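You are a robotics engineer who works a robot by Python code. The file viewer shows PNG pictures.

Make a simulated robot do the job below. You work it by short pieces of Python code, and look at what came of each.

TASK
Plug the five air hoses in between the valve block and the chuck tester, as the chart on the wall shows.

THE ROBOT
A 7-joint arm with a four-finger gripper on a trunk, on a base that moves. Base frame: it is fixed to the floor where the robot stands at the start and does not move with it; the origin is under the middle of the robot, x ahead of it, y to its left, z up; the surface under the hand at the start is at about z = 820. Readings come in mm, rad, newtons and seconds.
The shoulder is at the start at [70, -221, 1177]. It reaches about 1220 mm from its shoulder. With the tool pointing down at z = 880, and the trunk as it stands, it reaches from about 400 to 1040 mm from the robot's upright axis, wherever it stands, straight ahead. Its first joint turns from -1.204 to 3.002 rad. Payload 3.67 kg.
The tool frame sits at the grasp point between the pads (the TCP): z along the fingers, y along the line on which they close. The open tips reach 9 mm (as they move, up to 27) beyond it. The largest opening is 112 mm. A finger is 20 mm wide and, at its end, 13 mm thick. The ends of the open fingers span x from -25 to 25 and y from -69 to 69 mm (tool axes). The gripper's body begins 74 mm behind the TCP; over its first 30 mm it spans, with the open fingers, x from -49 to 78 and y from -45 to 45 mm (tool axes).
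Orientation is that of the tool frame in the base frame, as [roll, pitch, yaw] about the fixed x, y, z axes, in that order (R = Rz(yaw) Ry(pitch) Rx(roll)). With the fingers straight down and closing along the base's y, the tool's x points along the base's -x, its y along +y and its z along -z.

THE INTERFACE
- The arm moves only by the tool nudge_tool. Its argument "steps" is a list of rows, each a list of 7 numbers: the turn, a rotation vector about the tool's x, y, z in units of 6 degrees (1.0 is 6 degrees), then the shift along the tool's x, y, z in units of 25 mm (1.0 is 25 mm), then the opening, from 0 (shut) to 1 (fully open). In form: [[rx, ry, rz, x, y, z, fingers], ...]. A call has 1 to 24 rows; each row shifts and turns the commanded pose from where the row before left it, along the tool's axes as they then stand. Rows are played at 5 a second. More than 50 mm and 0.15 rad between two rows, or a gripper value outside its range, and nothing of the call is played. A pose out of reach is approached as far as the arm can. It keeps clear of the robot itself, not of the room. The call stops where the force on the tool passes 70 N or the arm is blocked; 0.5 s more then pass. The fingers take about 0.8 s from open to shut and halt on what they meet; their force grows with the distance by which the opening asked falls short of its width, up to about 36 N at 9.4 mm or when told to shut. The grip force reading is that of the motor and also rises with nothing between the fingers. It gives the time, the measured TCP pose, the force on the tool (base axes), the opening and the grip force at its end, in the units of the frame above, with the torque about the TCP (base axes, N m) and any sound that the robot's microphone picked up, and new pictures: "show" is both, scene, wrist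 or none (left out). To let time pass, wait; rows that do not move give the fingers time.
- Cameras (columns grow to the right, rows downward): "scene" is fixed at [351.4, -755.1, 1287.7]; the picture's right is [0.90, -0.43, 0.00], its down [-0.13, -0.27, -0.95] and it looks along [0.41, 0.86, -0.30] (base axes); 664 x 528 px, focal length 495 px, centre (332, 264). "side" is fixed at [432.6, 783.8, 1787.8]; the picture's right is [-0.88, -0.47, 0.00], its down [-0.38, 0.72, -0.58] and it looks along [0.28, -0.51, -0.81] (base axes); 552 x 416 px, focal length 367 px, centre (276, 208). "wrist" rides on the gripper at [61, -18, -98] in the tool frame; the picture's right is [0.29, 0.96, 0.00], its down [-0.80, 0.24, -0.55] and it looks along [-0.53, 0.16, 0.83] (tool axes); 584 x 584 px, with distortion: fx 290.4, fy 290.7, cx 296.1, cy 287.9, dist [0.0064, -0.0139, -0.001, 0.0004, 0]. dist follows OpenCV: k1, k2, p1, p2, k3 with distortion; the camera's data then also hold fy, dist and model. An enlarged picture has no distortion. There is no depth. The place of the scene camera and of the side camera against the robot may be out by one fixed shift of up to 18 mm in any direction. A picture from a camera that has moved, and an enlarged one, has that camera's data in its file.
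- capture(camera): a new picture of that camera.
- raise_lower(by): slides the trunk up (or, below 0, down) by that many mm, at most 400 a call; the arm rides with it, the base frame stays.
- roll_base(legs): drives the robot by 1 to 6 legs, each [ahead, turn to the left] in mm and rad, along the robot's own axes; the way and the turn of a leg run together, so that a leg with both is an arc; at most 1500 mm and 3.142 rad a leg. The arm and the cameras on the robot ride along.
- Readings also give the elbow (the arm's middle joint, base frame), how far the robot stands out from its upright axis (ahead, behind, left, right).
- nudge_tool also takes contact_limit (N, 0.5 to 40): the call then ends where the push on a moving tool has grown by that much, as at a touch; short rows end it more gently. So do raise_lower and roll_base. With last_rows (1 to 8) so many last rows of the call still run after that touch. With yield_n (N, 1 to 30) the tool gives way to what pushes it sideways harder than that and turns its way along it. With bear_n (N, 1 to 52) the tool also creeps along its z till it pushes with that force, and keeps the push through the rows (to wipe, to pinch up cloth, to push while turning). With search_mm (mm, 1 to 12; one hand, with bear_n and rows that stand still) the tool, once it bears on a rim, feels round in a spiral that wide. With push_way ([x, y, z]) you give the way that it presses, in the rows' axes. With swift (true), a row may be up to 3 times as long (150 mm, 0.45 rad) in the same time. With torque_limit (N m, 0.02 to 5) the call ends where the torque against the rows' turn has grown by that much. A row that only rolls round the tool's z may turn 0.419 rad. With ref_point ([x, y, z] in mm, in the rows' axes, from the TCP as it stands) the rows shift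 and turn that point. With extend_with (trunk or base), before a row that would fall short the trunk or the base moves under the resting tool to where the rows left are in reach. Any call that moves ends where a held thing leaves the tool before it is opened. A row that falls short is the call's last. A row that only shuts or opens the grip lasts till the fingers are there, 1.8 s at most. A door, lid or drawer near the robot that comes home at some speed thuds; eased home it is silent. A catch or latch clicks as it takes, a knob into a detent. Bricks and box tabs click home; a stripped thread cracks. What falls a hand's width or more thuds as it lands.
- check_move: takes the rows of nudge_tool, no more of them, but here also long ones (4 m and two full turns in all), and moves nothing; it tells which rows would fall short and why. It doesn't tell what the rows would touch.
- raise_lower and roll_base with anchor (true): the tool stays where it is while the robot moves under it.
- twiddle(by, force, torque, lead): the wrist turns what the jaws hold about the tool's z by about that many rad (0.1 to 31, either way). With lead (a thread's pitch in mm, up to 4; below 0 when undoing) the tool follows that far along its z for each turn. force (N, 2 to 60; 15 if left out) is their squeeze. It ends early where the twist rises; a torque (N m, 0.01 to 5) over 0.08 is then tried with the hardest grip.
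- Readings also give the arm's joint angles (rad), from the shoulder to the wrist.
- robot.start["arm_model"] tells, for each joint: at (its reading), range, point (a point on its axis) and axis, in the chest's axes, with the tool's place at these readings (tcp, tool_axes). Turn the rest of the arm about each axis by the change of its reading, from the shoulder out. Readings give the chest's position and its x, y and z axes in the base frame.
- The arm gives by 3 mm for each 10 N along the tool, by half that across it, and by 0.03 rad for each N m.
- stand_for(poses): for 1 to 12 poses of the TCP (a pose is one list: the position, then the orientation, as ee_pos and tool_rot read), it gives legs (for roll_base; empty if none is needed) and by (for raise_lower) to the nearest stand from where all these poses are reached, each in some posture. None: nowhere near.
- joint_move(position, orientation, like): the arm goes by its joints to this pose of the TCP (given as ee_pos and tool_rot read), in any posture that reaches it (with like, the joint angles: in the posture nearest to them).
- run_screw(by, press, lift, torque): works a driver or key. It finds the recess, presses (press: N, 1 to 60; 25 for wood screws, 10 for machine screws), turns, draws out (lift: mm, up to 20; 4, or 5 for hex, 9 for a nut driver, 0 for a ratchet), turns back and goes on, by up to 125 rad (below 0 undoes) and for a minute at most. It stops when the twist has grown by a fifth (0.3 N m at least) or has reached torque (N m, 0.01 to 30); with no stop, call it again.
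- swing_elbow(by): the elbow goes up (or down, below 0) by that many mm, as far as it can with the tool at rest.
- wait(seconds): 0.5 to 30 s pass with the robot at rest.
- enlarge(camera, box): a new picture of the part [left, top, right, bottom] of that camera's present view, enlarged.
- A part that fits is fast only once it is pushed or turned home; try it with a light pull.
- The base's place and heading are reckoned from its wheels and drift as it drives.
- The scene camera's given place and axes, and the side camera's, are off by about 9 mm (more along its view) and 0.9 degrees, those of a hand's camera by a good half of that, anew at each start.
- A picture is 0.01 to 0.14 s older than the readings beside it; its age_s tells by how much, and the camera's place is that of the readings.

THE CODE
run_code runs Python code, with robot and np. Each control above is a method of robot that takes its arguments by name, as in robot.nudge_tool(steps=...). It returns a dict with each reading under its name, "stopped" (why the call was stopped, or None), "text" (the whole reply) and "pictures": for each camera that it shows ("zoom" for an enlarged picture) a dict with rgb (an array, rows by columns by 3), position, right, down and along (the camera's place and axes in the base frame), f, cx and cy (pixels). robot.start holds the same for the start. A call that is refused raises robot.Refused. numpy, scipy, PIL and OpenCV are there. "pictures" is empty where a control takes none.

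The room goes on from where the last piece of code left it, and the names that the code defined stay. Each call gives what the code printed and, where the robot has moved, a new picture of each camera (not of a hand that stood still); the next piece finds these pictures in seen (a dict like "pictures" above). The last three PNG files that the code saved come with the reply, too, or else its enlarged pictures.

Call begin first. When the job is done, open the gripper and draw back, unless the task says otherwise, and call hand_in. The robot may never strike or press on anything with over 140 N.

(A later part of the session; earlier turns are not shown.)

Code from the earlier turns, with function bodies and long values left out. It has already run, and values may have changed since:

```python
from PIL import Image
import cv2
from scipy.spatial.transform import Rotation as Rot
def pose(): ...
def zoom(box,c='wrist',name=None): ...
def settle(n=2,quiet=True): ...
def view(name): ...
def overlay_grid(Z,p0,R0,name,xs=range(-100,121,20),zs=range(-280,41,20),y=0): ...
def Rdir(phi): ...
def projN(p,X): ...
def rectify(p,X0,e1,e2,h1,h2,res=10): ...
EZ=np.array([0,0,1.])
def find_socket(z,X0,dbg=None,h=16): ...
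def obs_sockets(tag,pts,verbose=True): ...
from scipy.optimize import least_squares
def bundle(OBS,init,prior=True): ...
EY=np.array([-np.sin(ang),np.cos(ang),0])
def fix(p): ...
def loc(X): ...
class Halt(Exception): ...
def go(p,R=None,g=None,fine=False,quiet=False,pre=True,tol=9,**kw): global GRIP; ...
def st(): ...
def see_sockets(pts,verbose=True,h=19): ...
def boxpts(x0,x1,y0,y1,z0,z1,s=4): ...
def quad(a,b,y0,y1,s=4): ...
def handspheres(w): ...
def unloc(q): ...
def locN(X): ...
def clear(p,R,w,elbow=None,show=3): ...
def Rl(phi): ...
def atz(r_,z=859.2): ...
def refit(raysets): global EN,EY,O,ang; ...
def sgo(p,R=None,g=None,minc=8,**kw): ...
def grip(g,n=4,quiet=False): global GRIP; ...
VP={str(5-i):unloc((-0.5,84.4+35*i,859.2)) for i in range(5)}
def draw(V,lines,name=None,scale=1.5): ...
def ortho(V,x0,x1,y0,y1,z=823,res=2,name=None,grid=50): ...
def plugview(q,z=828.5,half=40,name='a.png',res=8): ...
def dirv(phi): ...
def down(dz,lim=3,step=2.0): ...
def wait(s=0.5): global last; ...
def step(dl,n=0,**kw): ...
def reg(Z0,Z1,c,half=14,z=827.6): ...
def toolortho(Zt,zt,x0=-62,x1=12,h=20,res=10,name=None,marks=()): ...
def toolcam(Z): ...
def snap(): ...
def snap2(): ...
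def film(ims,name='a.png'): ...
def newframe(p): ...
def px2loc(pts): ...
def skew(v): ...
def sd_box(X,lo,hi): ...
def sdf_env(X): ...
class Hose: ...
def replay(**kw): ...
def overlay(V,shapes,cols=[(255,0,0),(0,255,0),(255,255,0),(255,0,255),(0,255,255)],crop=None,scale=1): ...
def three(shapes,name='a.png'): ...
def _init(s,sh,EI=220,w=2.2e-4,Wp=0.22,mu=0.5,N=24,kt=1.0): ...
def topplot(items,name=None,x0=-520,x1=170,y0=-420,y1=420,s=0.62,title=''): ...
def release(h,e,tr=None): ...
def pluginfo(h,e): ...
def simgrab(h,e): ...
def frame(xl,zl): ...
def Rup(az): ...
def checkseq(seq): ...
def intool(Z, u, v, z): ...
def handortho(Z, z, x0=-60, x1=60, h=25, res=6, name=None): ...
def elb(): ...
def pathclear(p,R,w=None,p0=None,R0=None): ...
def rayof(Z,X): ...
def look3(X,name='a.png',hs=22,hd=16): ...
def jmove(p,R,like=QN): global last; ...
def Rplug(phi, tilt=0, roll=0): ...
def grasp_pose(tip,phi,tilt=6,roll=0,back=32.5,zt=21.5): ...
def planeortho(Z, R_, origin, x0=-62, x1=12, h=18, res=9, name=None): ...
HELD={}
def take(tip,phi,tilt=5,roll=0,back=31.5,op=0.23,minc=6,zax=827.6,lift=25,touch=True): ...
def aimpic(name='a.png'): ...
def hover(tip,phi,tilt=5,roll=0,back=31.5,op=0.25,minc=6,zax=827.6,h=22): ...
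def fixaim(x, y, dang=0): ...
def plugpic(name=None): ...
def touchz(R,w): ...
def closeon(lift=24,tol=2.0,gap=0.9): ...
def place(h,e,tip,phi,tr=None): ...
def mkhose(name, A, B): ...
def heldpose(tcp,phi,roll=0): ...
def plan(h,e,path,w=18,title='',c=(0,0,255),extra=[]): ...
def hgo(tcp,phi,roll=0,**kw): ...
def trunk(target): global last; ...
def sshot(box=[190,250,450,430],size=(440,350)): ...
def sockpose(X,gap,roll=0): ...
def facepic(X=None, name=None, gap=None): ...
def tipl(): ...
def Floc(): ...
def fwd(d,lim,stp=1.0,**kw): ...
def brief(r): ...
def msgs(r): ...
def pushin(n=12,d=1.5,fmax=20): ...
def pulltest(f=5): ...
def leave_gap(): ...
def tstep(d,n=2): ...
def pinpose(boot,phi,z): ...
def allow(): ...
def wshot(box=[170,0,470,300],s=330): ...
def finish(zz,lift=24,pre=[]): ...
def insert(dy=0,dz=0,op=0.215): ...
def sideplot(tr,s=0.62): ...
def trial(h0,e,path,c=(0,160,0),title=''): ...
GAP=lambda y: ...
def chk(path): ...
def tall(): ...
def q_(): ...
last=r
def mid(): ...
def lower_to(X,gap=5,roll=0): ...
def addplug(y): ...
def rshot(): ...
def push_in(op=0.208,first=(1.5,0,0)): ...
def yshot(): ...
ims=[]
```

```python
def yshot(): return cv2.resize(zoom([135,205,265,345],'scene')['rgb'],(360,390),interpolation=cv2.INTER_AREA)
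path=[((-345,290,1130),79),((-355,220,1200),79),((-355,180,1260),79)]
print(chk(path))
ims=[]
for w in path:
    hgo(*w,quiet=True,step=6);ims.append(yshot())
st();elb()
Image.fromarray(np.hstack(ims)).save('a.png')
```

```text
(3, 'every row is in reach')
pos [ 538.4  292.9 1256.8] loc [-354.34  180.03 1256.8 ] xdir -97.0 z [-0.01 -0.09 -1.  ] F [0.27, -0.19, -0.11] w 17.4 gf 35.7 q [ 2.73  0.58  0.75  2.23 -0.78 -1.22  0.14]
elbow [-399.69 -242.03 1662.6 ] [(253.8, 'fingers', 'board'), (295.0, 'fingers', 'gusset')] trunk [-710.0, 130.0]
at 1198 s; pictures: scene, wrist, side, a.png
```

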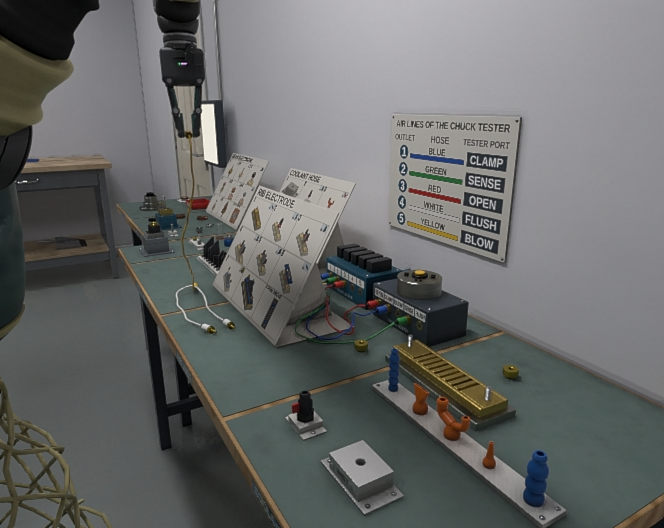

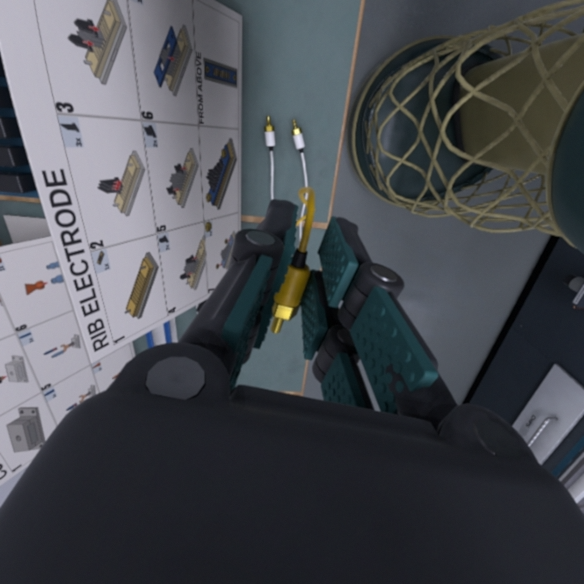

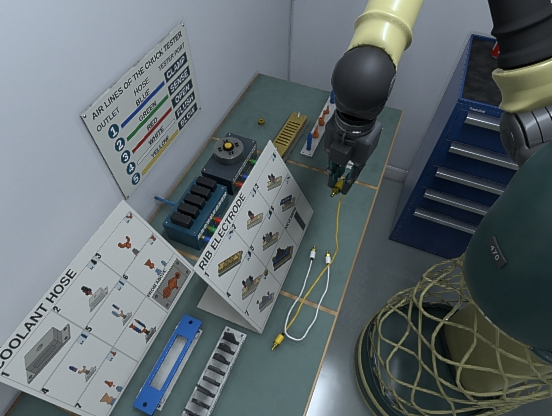

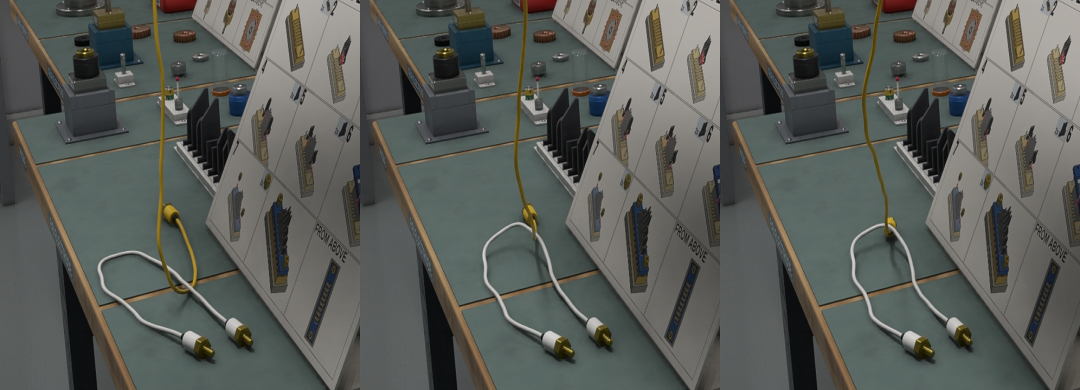

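```python
a=zoom([160,255,240,335],'scene')['rgb'];b=zoom([255,280,335,360],'side')['rgb']
print(a.shape,b.shape)
Image.fromarray(np.hstack([cv2.resize(a,(600,600)),cv2.resize(b,(600,600))])).save('a.png')
```

```text
(528, 664, 3) (416, 552, 3)
at 1198 s; pictures: a.png
```

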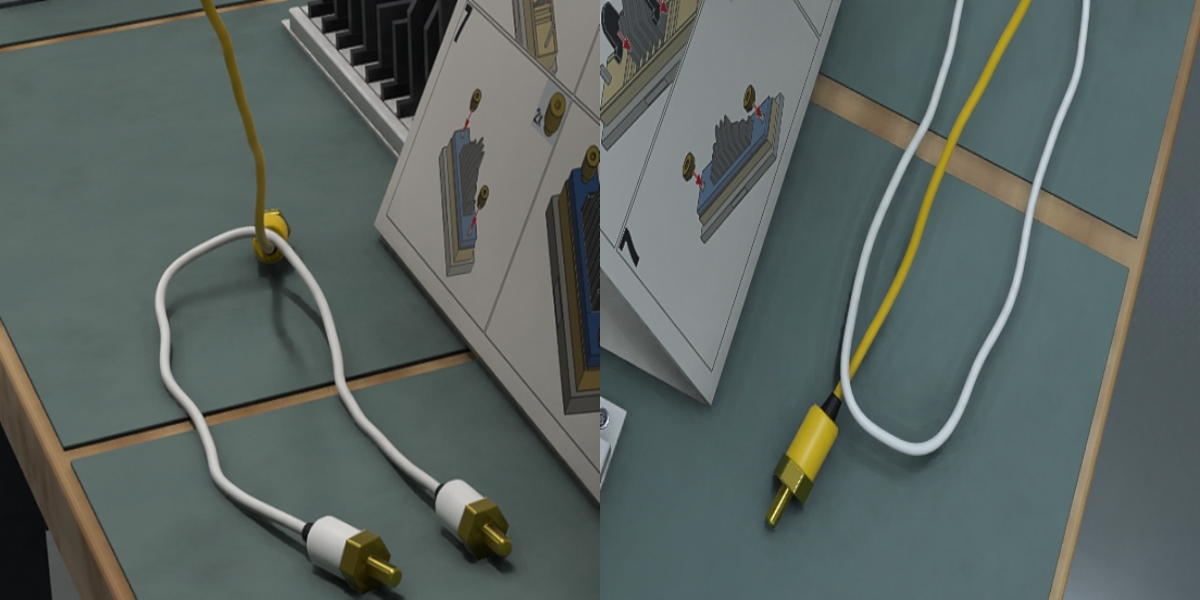

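```python
path=[((-352,270,1320),79),((-350,310,1365),79),((-350,310,1410),79)]
print(chk(path))
trunk(30)
ims=[]
for w in path:
    hgo(*w,quiet=True,step=5);ims.append(yshot())
st();elb()
Image.fromarray(np.hstack(ims)).save('a.png')
```

```text
(3, 'every row is in reach')
pos [ 533.9  424.8 1412.6] loc [-348.7   311.89 1412.6 ] xdir -96.5 z [-0.01 -0.08 -1.  ] F [-0.27, 0.1, -0.52] w 17.4 gf 35.6 q [ 2.62  0.38  0.9   1.96 -0.67 -1.29  0.14]
elbow [-391.23 -126.94 1779.8 ] [(362.3, 'fingers', 'board'), (400.5, 'fingers', 'gusset')] trunk [-810.0, 30.0]
at 1213 s; pictures: scene, wrist, side, a.png
```

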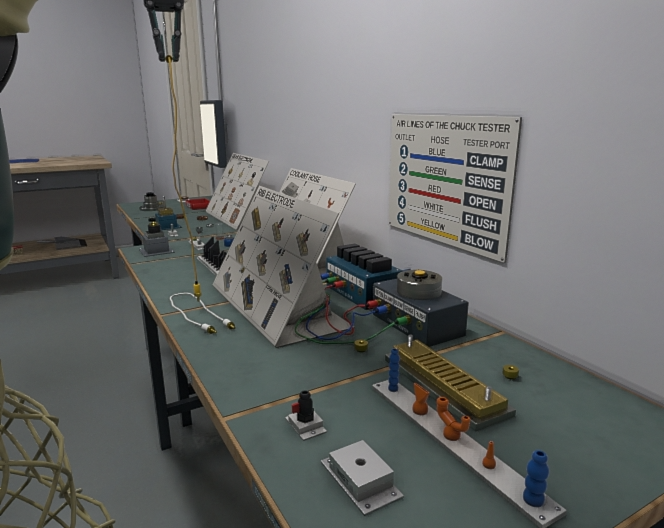

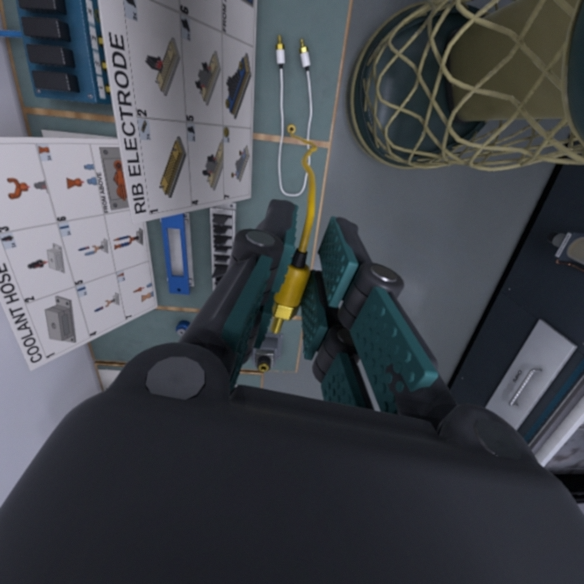

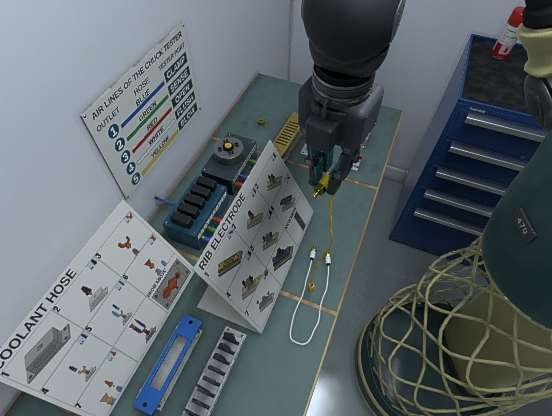

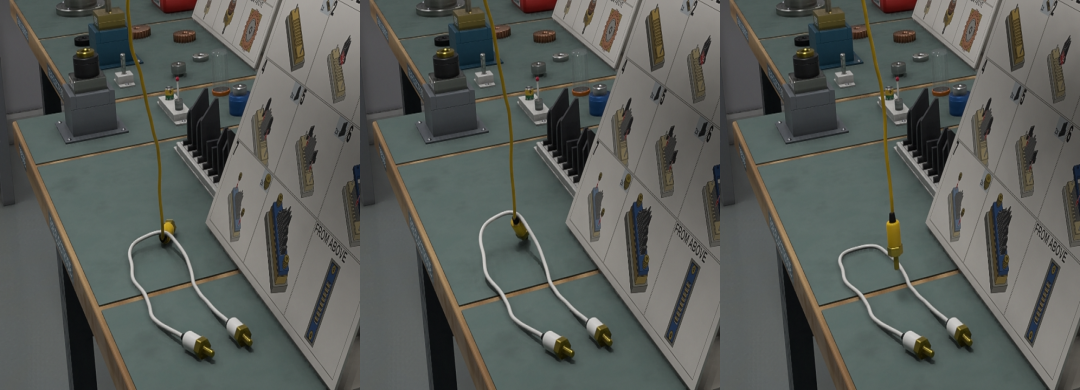

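```python
for name in ['5','4']:
  for roll in [-20,-10,0,8,14,20,26]:
    out=[]
    for gap,up in [(6,20),(6,0),(3,0),(-14,0)]:
        p,R=sockpose(VP[name],gap,roll);out.append([(c[0],c[1][:4],c[2][:4]) for c in clear(p+EZ*up,R,17.6,None,show=2)])
    print(name,roll,*out)
```

```text
5 -20 [(20.4, 'cam', 'boar'), (23.0, 'fing', 'valv')] [(18.7, 'fing', 'guss'), (18.9, 'body', 'valv')] [(16.9, 'body', 'valv'), (18.6, 'fing', 'valv')] [(2.0, 'fing', 'valv'), (12.4, 'body', 'valv')]
5 -10 [(12.7, 'cam', 'guss'), (19.1, 'cam', 'boar')] [(8.0, 'cam', 'guss'), (18.0, 'fing', 'guss')] [(10.6, 'cam', 'guss'), (19.1, 'fing', 'valv')] [(2.4, 'fing', 'valv'), (16.8, 'body', 'valv')]
5 0 [(9.6, 'cam', 'guss'), (19.8, 'cam', 'boar')] [(4.4, 'cam', 'guss'), (17.3, 'fing', 'guss')] [(7.2, 'cam', 'guss'), (19.3, 'fing', 'valv')] [(2.3, 'fing', 'valv'), (22.3, 'body', 'valv')]
5 8 [(16.5, 'cam', 'guss'), (21.8, 'cam', 'boar')] [(12.6, 'cam', 'guss'), (16.7, 'fing', 'guss')] [(14.7, 'cam', 'guss'), (19.2, 'fing', 'valv')] [(2.4, 'fing', 'valv'), (21.1, 'body', 'valv')]
5 14 [(21.5, 'fing', 'guss'), (23.2, 'fing', 'valv')] [(16.2, 'fing', 'guss'), (22.4, 'fing', 'valv')] [(19.2, 'fing', 'guss'), (19.4, 'fing', 'valv')] [(2.5, 'fing', 'valv'), (20.0, 'fing', 'test')]
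5 20 [(21.1, 'fing', 'guss'), (22.9, 'fing', 'valv')] [(15.8, 'fing', 'guss'), (22.3, 'fing', 'valv')] [(18.6, 'fing', 'guss'), (19.3, 'fing', 'valv')] [(2.4, 'fing', 'valv'), (13.7, 'fing', 'test')]
5 26 [(20.6, 'fing', 'guss'), (22.8, 'fing', 'valv')] [(15.2, 'fing', 'guss'), (22.3, 'fing', 'valv')] [(18.1, 'fing', 'guss'), (19.4, 'fing', 'valv')] [(2.5, 'fing', 'valv'), (7.7, 'fing', 'test')]
4 -20 [(8.1, 'fing', 'plug'), (20.4, 'cam', 'boar')] [(1.3, 'fing', 'plug'), (18.9, 'body', 'valv')] [(1.2, 'fing', 'plug'), (16.9, 'body', 'valv')] [(1.3, 'fing', 'plug'), (2.2, 'fing', 'valv')]
4 -10 [(8.9, 'fing', 'plug'), (19.1, 'cam', 'boar')] [(4.2, 'fing', 'plug'), (22.1, 'fing', 'valv')] [(4.0, 'fing', 'plug'), (19.1, 'fing', 'valv')] [(2.4, 'fing', 'valv'), (4.0, 'fing', 'plug')]
4 0 [(10.4, 'fing', 'plug'), (18.3, 'cam', 'guss')] [(5.7, 'fing', 'plug'), (14.4, 'cam', 'guss')] [(5.7, 'fing', 'plug'), (16.5, 'cam', 'guss')] [(2.3, 'fing', 'valv'), (5.7, 'fing', 'plug')]
4 8 [(8.8, 'cam', 'guss'), (12.0, 'fing', 'plug')] [(3.7, 'cam', 'guss'), (6.1, 'fing', 'plug')] [(6.1, 'fing', 'plug'), (6.5, 'cam', 'guss')] [(2.4, 'fing', 'valv'), (6.1, 'fing', 'plug')]
4 14 [(6.9, 'cam', 'guss'), (13.3, 'fing', 'plug')] [(1.7, 'cam', 'guss'), (6.3, 'fing', 'plug')] [(4.5, 'cam', 'guss'), (6.3, 'fing', 'plug')] [(1.9, 'fing', 'valv'), (6.3, 'fing', 'plug')]
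4 20 [(9.3, 'cam', 'guss'), (14.6, 'fing', 'plug')] [(4.8, 'cam', 'guss'), (6.8, 'fing', 'plug')] [(6.8, 'fing', 'plug'), (7.2, 'cam', 'guss')] [(1.9, 'fing', 'valv'), (6.8, 'fing', 'plug')]
4 26 [(15.6, 'cam', 'guss'), (16.1, 'fing', 'plug')] [(7.6, 'fing', 'plug'), (12.4, 'cam', 'guss')] [(7.5, 'fing', 'plug'), (14.1, 'cam', 'guss')] [(1.3, 'fing', 'valv'), (7.5, 'fing', 'plug')]
at 1213 s; pictures: none, as the robot has not moved
```

```python
path=[((-335,250,1460),70),((-300,60,1460),50),((-265,-100,1460),35),((-205,-220,1450),25),((-200,-300,1430),25)]
print(chk(path))
ims=[]
for w in path:
    hgo(*w,quiet=True,step=10);ims.append(tall());print(np.array(last['joint angles']))
wait(3);ims.append(tall())
st();elb()
Image.fromarray(np.hstack([ims[1],ims[2],ims[3],ims[5]])).save('a.png')
```

```text
(5, 'would fall short: row 4, 5 (row 4: joint 1, 6 at its end (1 is at the shoulder); short by 89.0 mm and 0.105 rad; another posture of the arm reaches the last pose; with extend_with the robot looks for a place from which the rows are in reach)')
[ 2.73  0.48  0.85  1.98 -0.63 -1.38  0.2 ]
[ 2.76  0.94  0.88  2.14 -0.82 -1.64  0.55]
[ 2.81  1.3   0.92  2.12 -0.97 -1.97  0.68]
Traceback (most recent call last):
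  File "code152", line 6, in <module>
    hgo(*w,quiet=True,step=10);ims.append(tall());print(np.array(last['joint angles']))
    ~~~^^^^^^^^^^^^^^^^^^^^^^^
  File "code70", line 4, in hgo
    r=sgo(*heldpose(tcp,phi,roll),**kw)
  File "code22", line 14, in sgo
    r=go(p,R,g,**kw)
  File "code19", line 11, in go
    if 'every row' not in t: raise Halt(t)
                             ^^^^^^^^^^^^^
Halt: would fall short: row 2, 3, 4 (row 2: joint 1, 6 at its end (1 is at the shoulder); short by 16.0 mm and 0.017 rad; another posture of the arm reaches the last pose; with extend_with the robot looks for a place from which the rows are in reach)
at 1229 s; pictures: scene, wrist, side, 1760_zoom.png, 1764_zoom.png, 1768_zoom.png
```

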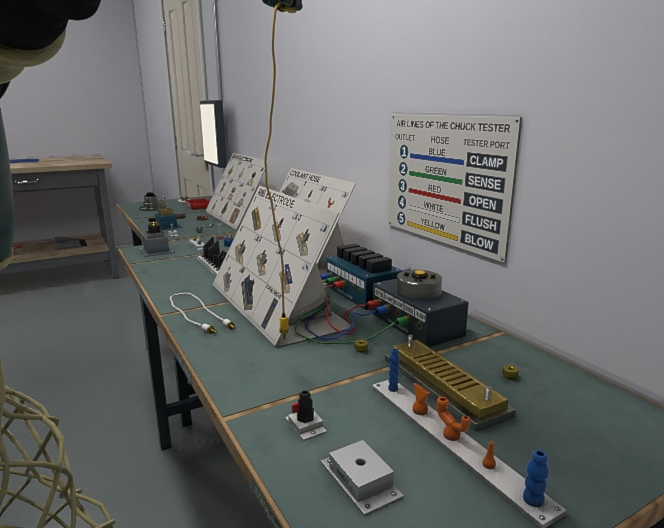

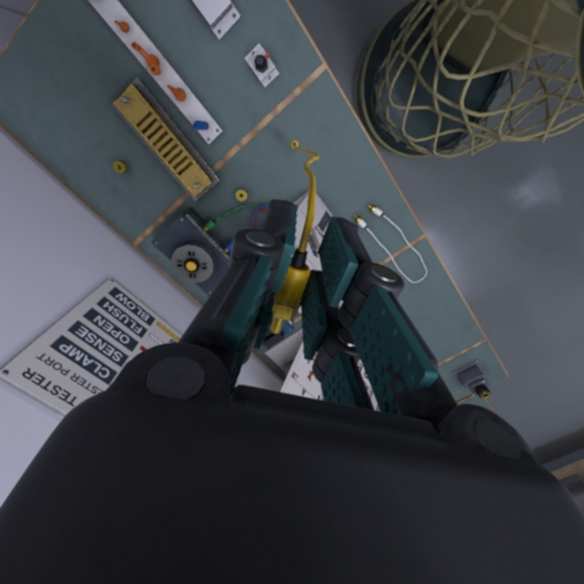

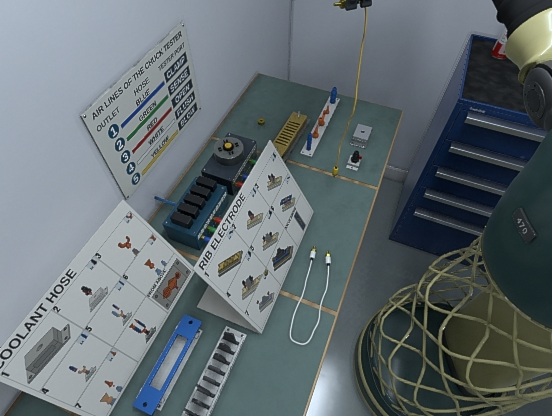

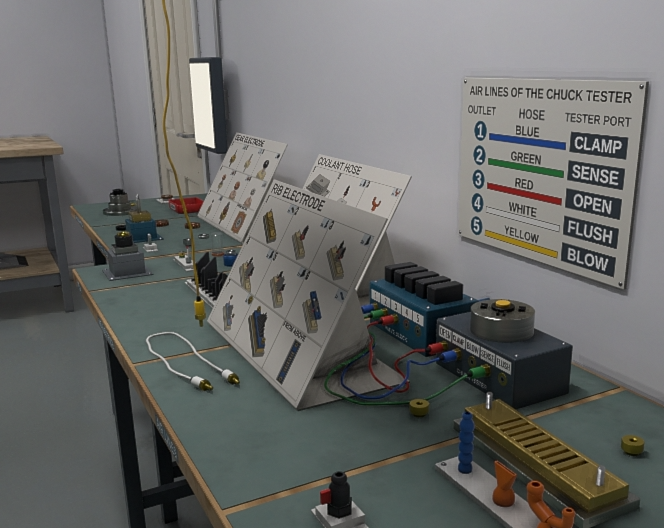

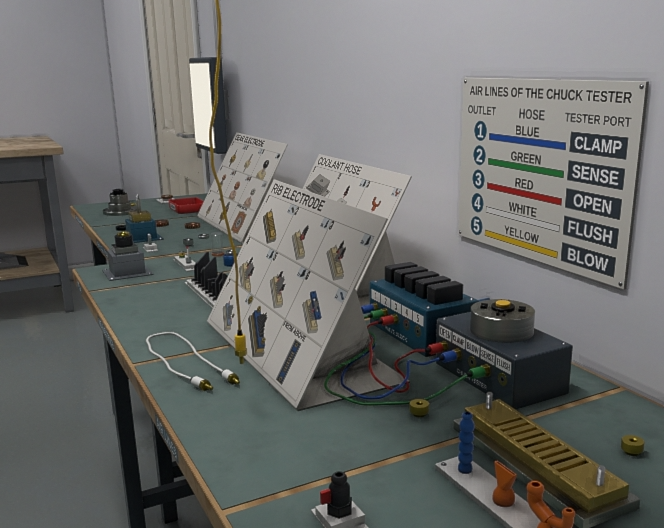

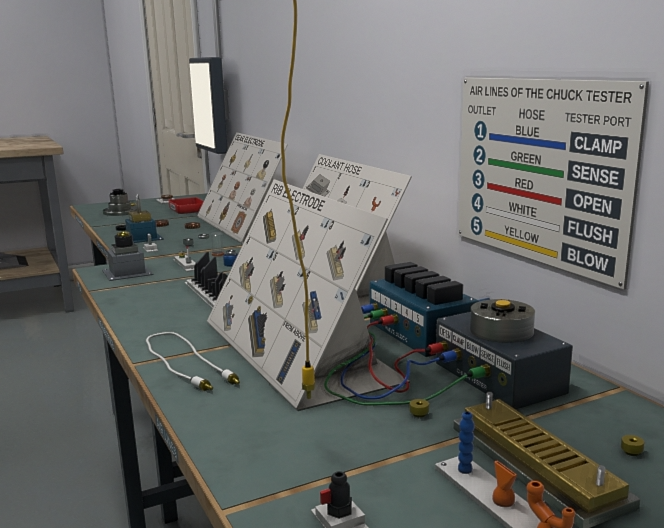

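```python
st();elb()
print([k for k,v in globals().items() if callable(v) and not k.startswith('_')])
print({k:v for k,v in last.items() if k not in('pictures','text')})
print(robot.start['arm_model'])
```

```text
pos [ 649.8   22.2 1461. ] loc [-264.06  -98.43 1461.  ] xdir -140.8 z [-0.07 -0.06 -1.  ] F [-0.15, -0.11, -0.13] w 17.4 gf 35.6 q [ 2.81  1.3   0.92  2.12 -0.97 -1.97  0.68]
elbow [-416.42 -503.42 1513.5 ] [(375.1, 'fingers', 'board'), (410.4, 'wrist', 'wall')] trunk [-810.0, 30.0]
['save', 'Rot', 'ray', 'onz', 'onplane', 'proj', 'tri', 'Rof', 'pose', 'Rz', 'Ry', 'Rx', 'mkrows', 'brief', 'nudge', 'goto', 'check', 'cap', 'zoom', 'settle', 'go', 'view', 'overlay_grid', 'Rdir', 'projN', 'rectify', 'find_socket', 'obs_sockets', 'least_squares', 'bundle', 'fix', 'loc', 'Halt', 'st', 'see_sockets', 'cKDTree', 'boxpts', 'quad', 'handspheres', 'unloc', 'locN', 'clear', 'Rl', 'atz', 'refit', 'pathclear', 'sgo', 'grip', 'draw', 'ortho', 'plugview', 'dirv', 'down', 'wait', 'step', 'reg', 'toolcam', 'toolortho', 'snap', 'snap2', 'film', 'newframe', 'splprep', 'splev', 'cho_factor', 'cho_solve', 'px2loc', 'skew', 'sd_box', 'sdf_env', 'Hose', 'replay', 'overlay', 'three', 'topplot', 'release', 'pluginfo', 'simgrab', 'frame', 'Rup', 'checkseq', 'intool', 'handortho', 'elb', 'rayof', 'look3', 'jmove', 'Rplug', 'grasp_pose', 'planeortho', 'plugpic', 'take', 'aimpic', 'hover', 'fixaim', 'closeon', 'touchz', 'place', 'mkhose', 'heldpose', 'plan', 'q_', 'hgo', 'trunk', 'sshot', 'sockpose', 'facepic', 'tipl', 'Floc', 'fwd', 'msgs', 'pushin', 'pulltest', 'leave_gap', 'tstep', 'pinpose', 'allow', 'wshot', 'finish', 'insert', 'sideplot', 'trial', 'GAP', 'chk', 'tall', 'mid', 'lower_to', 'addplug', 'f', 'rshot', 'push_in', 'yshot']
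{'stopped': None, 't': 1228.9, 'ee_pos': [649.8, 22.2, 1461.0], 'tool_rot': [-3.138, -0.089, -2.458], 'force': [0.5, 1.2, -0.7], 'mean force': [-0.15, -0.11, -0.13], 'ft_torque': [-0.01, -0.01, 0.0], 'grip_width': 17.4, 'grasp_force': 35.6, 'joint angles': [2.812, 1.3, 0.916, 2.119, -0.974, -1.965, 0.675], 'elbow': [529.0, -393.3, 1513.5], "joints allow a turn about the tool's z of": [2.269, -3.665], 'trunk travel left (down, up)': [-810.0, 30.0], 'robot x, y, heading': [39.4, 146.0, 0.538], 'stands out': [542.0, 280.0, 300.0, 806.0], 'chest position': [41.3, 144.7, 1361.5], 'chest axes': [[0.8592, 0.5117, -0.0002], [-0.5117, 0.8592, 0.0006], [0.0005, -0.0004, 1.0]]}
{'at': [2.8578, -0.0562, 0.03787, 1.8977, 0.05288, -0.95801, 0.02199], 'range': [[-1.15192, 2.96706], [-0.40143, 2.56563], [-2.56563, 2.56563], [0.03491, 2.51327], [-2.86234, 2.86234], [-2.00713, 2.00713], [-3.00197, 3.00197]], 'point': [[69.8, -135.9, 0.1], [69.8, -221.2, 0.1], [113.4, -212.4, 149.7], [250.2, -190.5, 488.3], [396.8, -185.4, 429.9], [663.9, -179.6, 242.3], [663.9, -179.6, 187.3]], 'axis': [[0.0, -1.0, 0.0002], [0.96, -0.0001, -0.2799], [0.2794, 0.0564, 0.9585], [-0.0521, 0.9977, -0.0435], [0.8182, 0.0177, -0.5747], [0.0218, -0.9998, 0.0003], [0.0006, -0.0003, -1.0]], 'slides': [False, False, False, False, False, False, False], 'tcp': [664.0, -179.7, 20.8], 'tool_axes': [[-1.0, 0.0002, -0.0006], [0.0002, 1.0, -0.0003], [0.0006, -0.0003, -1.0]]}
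at 1229 s; pictures: none, as the robot has not moved
```

```python
AM=robot.start['arm_model'];QL=np.array(AM['range'])
def fk(q):
    T=np.eye(4);pts=[]
    for i in range(7):
        a=np.array(AM['axis'][i]);a/=np.linalg.norm(a);P=np.array(AM['point'][i]);pts.append(T[:3,:3]@P+T[:3,3])
        Ri=Rot.from_rotvec(a*(q[i]-AM['at'][i])).as_matrix();Ti=np.eye(4);Ti[:3,:3]=Ri;Ti[:3,3]=P-Ri@P;T=T@Ti
    C=np.array(last['chest axes']).T;c=np.array(last['chest position'])
    return c+C@(T[:3,:3]@np.array(AM['tcp'])+T[:3,3]),C@T[:3,:3]@np.array(AM['tool_axes']).T,c+C@pts[3]
def ik3(p,R,q3,q0):
    def res(x):
        q=np.r_[x[:2],q3,x[2:]];pp,RR,_=fk(q);return np.r_[(pp-p)/300,Rot.from_matrix(RR.T@R).as_rotvec()]
    s=least_squares(res,np.r_[q0[:2],q0[3:]]);return np.r_[s.x[:2],q3,s.x[2:]],s.cost
q=np.array(last['joint angles']);print(fk(q)[0],pose()[0])
def swivel(p,R):
    q=np.array(last['joint angles'])
    for q3 in np.arange(q[2],-1.0,-0.2):
        q,c=ik3(p,R,q3,q);print(np.round(q,2),np.round(loc(fk(q)[2])),'%.0e'%c)
swivel(*pose())
print()
swivel(*heldpose((-200,-110,1440),35))
```

```text
[ 649.75   22.23 1461.7 ] [ 649.8   22.2 1461. ]
[ 2.81  1.3   0.92  2.12 -0.97 -1.97  0.68] [-414. -505. 1512.] 3e-24
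[ 2.98  1.26  0.72  2.12 -0.96 -1.91  0.63] [-433. -508. 1538.] 4e-31
[ 3.13  1.18  0.52  2.12 -0.93 -1.83  0.57] [-458. -506. 1575.] 6e-31
[ 3.25  1.06  0.32  2.12 -0.87 -1.72  0.48] [-497. -496. 1628.] 3e-31
[ 3.33  0.85  0.12  2.12 -0.78 -1.55  0.33] [-553. -458. 1707.] 8e-30
[ 3.34  0.55 -0.08  2.12 -0.59 -1.35  0.08] [-622. -366. 1801.] 4e-27
[ 3.27  0.22 -0.28  2.12 -0.3  -1.19 -0.27] [-672. -218. 1868.] 1e-24
[ 3.15 -0.08 -0.48  2.12  0.01 -1.14 -0.64] [-686.  -62. 1881.] 1e-25
[ 3.   -0.3  -0.68  2.12  0.27 -1.18 -0.95] [-671.   65. 1856.] 4e-27
[ 2.84 -0.45 -0.88  2.12  0.47 -1.26 -1.18] [-642.  158. 1813.] 1e-29

[ 2.71  1.3   0.92  2.01 -1.08 -1.95  0.55] [-401. -499. 1504.] 2e-17
[ 2.87  1.26  0.72  2.01 -1.05 -1.89  0.52] [-417. -500. 1531.] 2e-30
[ 3.02  1.19  0.52  2.01 -1.02 -1.8   0.47] [-438. -497. 1568.] 1e-30
[ 3.14  1.07  0.32  2.02 -0.95 -1.69  0.39] [-469. -485. 1622.] 3e-30
[ 3.22  0.88  0.12  2.02 -0.84 -1.53  0.26] [-513. -448. 1698.] 3e-30
[ 3.22  0.61 -0.08  2.02 -0.65 -1.33  0.04] [-565. -364. 1788.] 1e-26
[ 3.16  0.3  -0.28  2.02 -0.35 -1.16 -0.27] [-604. -229. 1856.] 7e-25
[ 3.04  0.02 -0.48  2.02 -0.02 -1.1  -0.62] [-615.  -82. 1876.] 2e-25
[ 2.9  -0.2  -0.68  2.02  0.27 -1.14 -0.93] [-602.   43. 1854.] 1e-26
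[ 2.74 -0.36 -0.88  2.02  0.49 -1.22 -1.17] [-576.  138. 1810.] 7e-29
at 1229 s; pictures: none, as the robot has not moved
```

```python
def scan(w,q0=None,lab=''):
    p,R=heldpose(*w);q=np.array(last['joint angles'] if q0 is None else q0);s='';mx=0
    for q3 in np.arange(1.5,-1.35,-0.1):
        q,c=ik3(p,R,q3,q);mx=max(mx,q[0])
        bad=[i+1 for i in range(7) if q[i]<max(QL[i,0]+0.02,-0.29 if i==1 else -9) or q[i]>QL[i,1]-0.02]
        s+=('.' if not bad else str(bad[0])) if c<1e-6 else 'x'
        if abs(q3)<0.01: s+='|'
    print(w,s,round(mx,2))
for w in [((-264,-98,1461),35),((-215,-200,1420),25),((-205,-260,1410),25),((-200,-300,1400),25),((-207,-200,1380),25),((-212,-110,1360),25),((-212,-115,1300),25),((-212,-115,1250),25),((-150,-65,1275),45),((-100,-65,1275),45),((-62,-30,1200),70),((-60,-200,1480),25),((50,-220,1490),25),((-335,250,1460),70),((-300,60,1460),50),((-345,290,1130),79)]: scan(w)
```

```text
((-264, -98, 1461), 35) 66666...11111111|1111111222222 3.34
((-215, -200, 1420), 25) 6666666611111111|1111111...222 3.49
((-205, -260, 1410), 25) 6666666111111xxx|xx11111111111 5.04
((-200, -300, 1400), 25) 666666611111xxxx|xxx1111111111 5.02
((-207, -200, 1380), 25) 6666666611111111|1111111...222 3.52
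((-212, -110, 1360), 25) ..........111111|11111..222222 3.2
((-212, -115, 1300), 25) ...........11111|1111....22222 3.16
((-212, -115, 1250), 25) ............1111|111.....22222 3.11
((-150, -65, 1275), 45) ................|.......222222 2.9
((-100, -65, 1275), 45) ................|.......222222 2.82
((-62, -30, 1200), 70) ................|.......222222 2.62
((-60, -200, 1480), 25) 6666666....11111|1111......... 3.06
((50, -220, 1490), 25) 66666...........|............. 2.8
((-335, 250, 1460), 70) ..........111111|1111122222222 3.13
((-300, 60, 1460), 50) .........1111111|1111112222222 3.2
((-345, 290, 1130), 79) .............222|2222222222222 2.7
at 1229 s; pictures: none, as the robot has not moved
```

```python
path=[((-180,-95,1475),35),((-90,-130,1485),30),((-20,-190,1490),25),((30,-210,1490),25)]
for w in path: scan(w)
print(chk(path))
```

```text
((-180, -95, 1475), 35) 66666.....111111|11111..222222 3.18
((-90, -130, 1485), 30) 66666......11111|1111......222 3.05
((-20, -190, 1490), 25) 666666........11|1............ 2.95
((30, -210, 1490), 25) 666666..........|............. 2.85
(4, 'every row is in reach')
at 1229 s; pictures: scene, wrist, side
```

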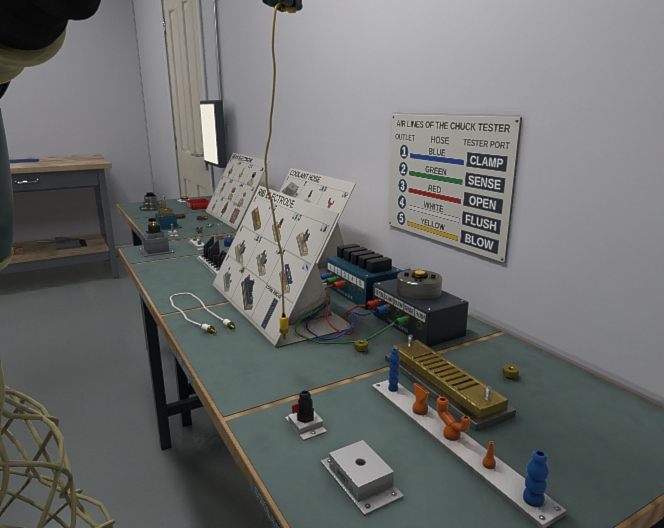

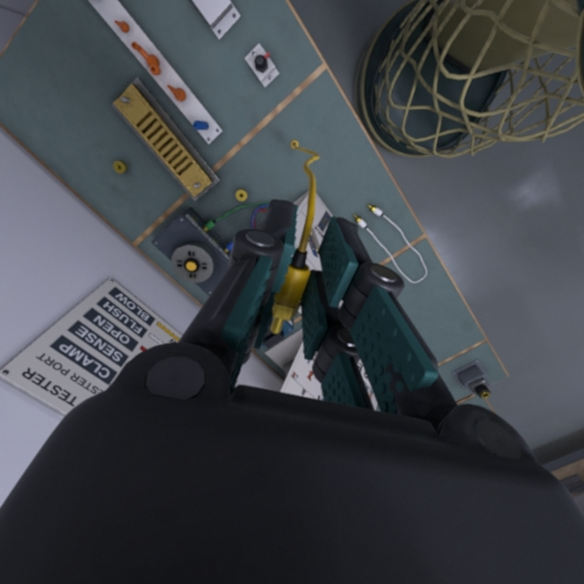

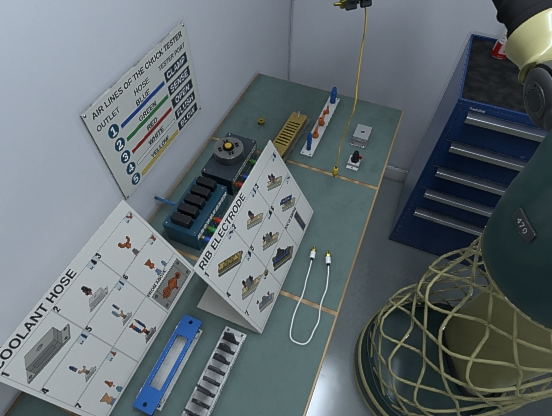

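```python
ims=[]
for w in path:
    hgo(*w,quiet=True,step=8);ims.append(sshot([260,200,560,430],(350,280)));print(np.array(last['joint angles']),loc(last['elbow']))
Image.fromarray(np.hstack(ims)).save('a.png')
last=robot.swing_elbow(by=250);print(last['stopped'],last['text'][:300]);settle();st();elb()
```

```text
[ 2.74  1.21  0.88  1.93 -1.04 -1.93  0.52] [-400.36 -475.97 1544.2 ]
[ 2.68  1.16  0.85  1.69 -1.11 -1.94  0.38] [-381.82 -457.84 1559.7 ]
[ 2.62  1.15  0.85  1.49 -1.19 -1.96  0.29] [-371.97 -451.08 1557.1 ]
[ 2.57  1.09  0.83  1.34 -1.21 -1.93  0.15] [-354.94 -426.62 1568.9 ]
None t: 1246.2
ee_pos: [949.9, -66.6, 1490.4]
tool_rot: [3.139, -0.082, -2.625]
force: [0.7, -0.1, -0.1]
ft_torque: [0.05, -0.02, 0.02]
grip_width: 17.4
grasp_force: 36.2
joint angles: [2.78, 0.389, -0.384, 1.337, -0.239, -1.396, -0.428]
elbow: [492.1, -87.4, 1795.0]
out of reach, approached as far as th
pos [ 949.8  -65.  1489.5] loc [  28.35 -208.41 1489.5 ] xdir -150.4 z [-0.07 -0.04 -1.  ] F [-0.36, -0.06, -0.66] w 17.4 gf 35.9 q [ 2.78  0.39 -0.38  1.34 -0.24 -1.4  -0.43]
elbow [-432.47 -193.57 1794.5 ] [(116.8, 'wrist', 'wall'), (118.8, 'body', 'wall')] trunk [-810.0, 30.0]
at 1247 s; pictures: scene, wrist, side, a.png
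```

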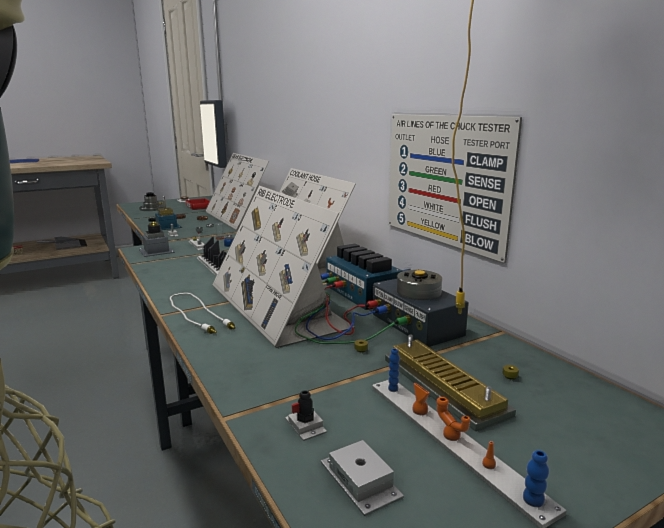

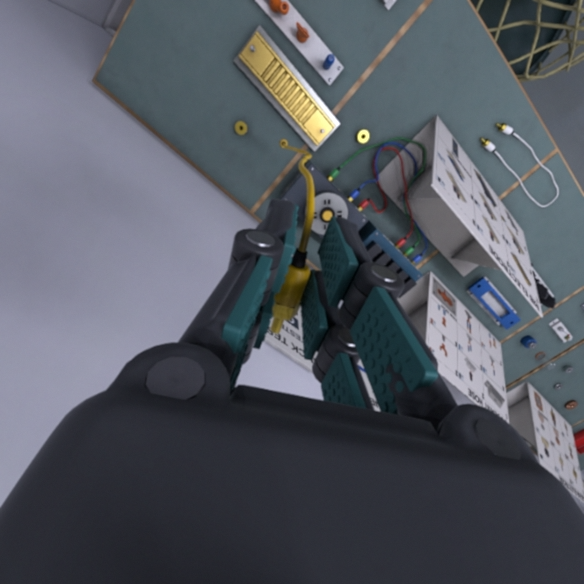

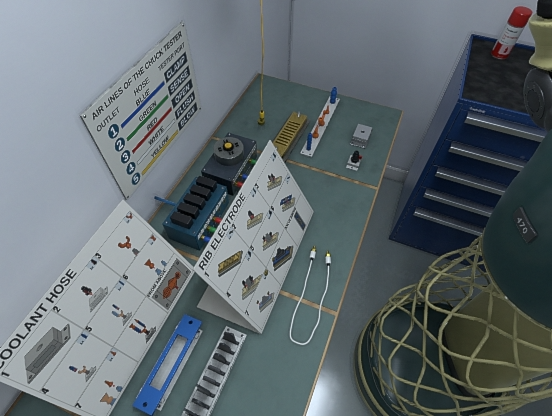

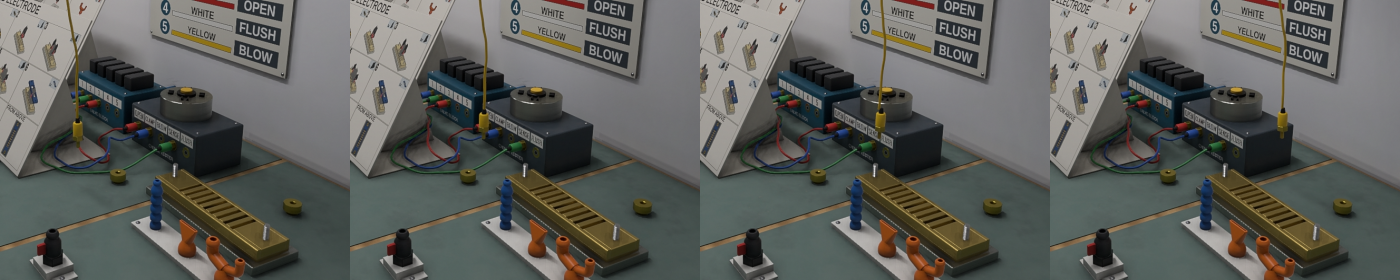

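```python
path=[((-80,-195,1505),25),((-200,-205,1490),25),((-203,-315,1432),25)]
t=chk(path);print(t)
assert 'every row' in t[1]
ims=[]
for w in path:
    hgo(*w,quiet=True,step=8);ims.append(tall());print(np.array(last['joint angles']))
wait(3);ims.append(tall())
st();elb()
Image.fromarray(np.hstack(ims)).save('a.png')
```

```text
(3, 'every row is in reach')
[ 2.96  0.25 -0.49  1.63 -0.18 -1.31 -0.44]
[ 2.96 -0.09 -0.8   1.93  0.14 -1.22 -0.82]
[ 2.75 -0.07 -1.09  1.94  0.34 -1.14 -1.2 ]
pos [ 725.9 -188.2 1430.5] loc [-204.35 -314.05 1430.5 ] xdir -150.4 z [-0.07 -0.04 -1.  ] F [0.12, -0.01, -0.47] w 17.4 gf 35.7 q [ 2.75 -0.07 -1.09  1.94  0.34 -1.14 -1.2 ]
elbow [-507.74    1.08 1835.5 ] [(349.1, 'wrist', 'wall'), (351.2, 'body', 'wall')] trunk [-810.0, 30.0]
at 1266 s; pictures: scene, wrist, side, a.png
```

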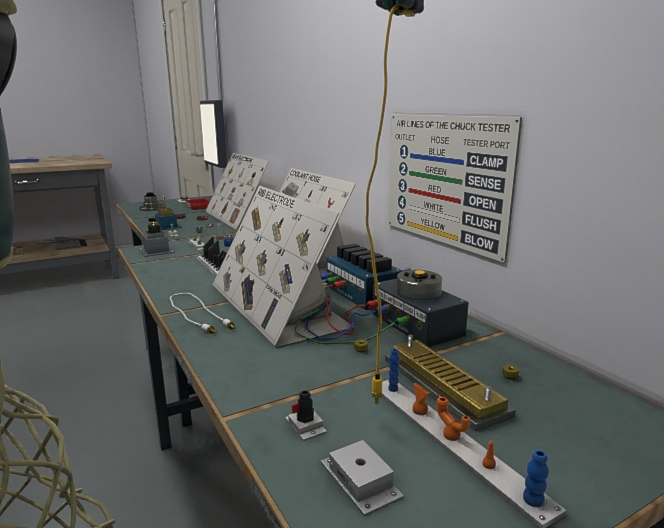

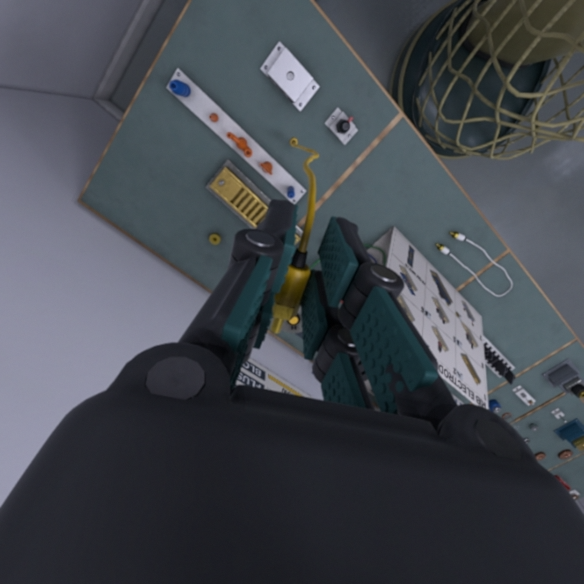

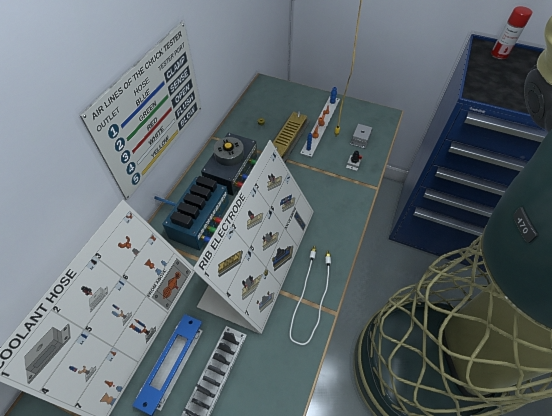

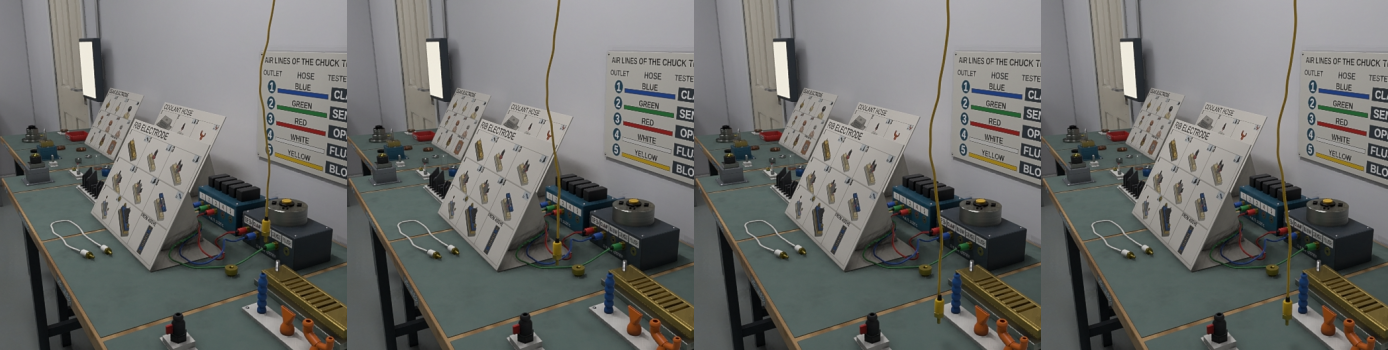

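```python
path=[((-206,-315,1392),25),((-210,-215,1380),25),((-212,-125,1358),25),((-208,-115,1300),28),((-150,-95,1260),45)]
t=chk(path);print(t)
assert 'every row' in t[1]
ims=[]
for w in path:
    hgo(*w,quiet=True,step=8);ims.append(tall())
st();elb()
Image.fromarray(np.hstack(ims[1:])).save('a.png')
```

```text
(5, 'every row is in reach')
pos [ 762.2   34.7 1260.1] loc [-151.03  -94.6  1260.1 ] xdir -130.5 z [-0.06 -0.06 -1.  ] F [0.18, -0.28, -0.17] w 17.4 gf 35.8 q [ 2.62 -0.12 -0.62  2.06  0.45 -0.81 -1.19]
elbow [-466.3    63.79 1797.8 ] [(157.1, 'fingers', 'board'), (242.8, 'body', 'board')] trunk [-810.0, 30.0]
at 1282 s; pictures: scene, wrist, side, a.png
```

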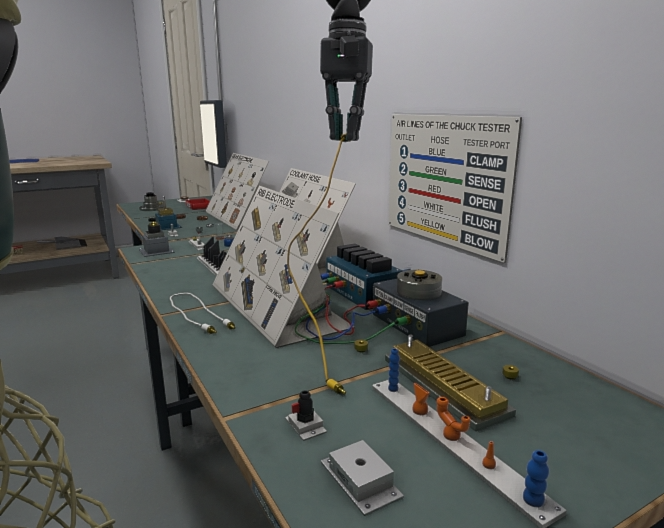

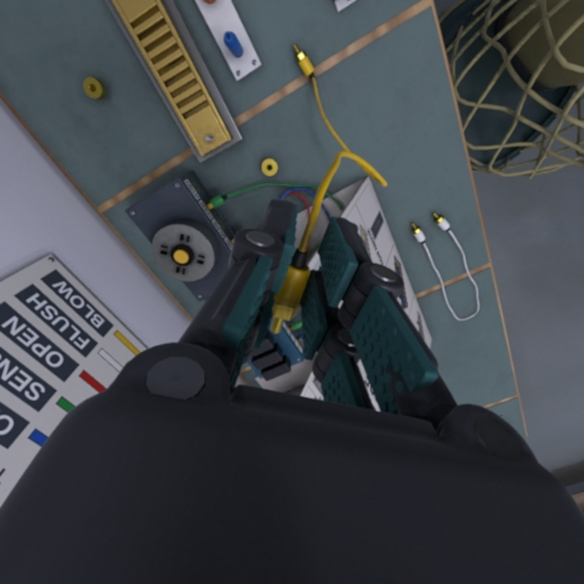

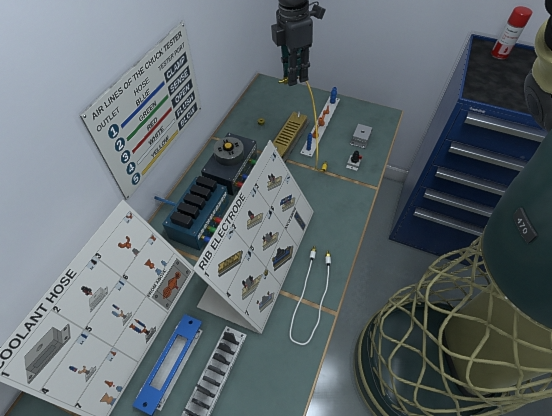

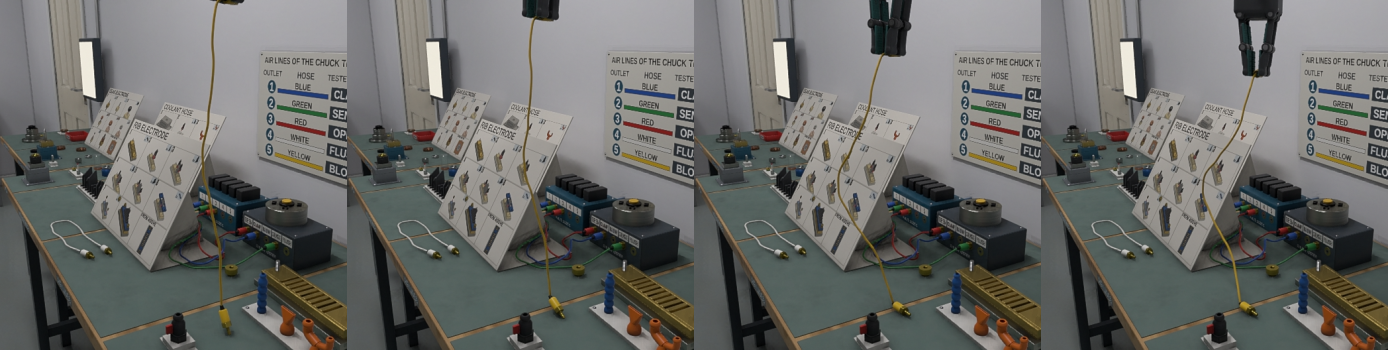

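```python
p5,R5=sockpose(VP['5']+EY*0.5,6,12);l5=loc(p5);print(l5)
path=[((-62,-30,1190),70,0),((-48,40,1100),75,0),((-48,65,1010),75,0),((-48,65,960),68,0),((-52,62,925),40,5),((l5[0],l5[1]-6,l5[2]+24),0,12)]
t=chk(path);print(t)
p0,R0=pose()
for w in path:
    p,R=heldpose(*w);print(w,pathclear(p,R,17.6,p0,R0));p0,R0=p,R
assert 'every row' in t[1]
ims=[]
for w in path[:4]:
    hgo(*w,quiet=True,step=10);ims.append(tall())
st();elb()
Image.fromarray(np.hstack(ims)).save('a.png')
```

```text
[-49.27  78.91 881.22]
(8, 'every row is in reach')
((-62, -30, 1190), 70, 0) (89.1, 'fingers', 'board', 1.0)
((-48, 40, 1100), 75, 0) (40.3, 'fingers', 'board', 0.9)
((-48, 65, 1010), 75, 0) (20.4, 'body', 'board', 1.0)
((-48, 65, 960), 68, 0) (20.4, 'body', 'board', 0.2)
((-52, 62, 925), 40, 5) (21.6, 'fingers', 'gusset', 1.0)
((np.float64(-49.26906674984893), np.float64(72.90705087450299), np.float64(905.2201400052911)), 0, 12) (20.3, 'fingers', 'gusset', 0.25)
pos [850.1 202.8 959. ] loc [-50.48  66.25 959.  ] xdir -107.1 z [-0.03 -0.08 -1.  ] F [0.21, -0.07, 0.22] w 17.4 gf 36.3 q [ 2.1  -0.04 -0.3   1.72  0.46 -0.5  -1.28]
elbow [-285.18  120.84 1594.3 ] [(19.7, 'body', 'board'), (38.6, 'fingers', 'gusset')] trunk [-810.0, 30.0]
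at 1295 s; pictures: scene, wrist, side, a.png
```

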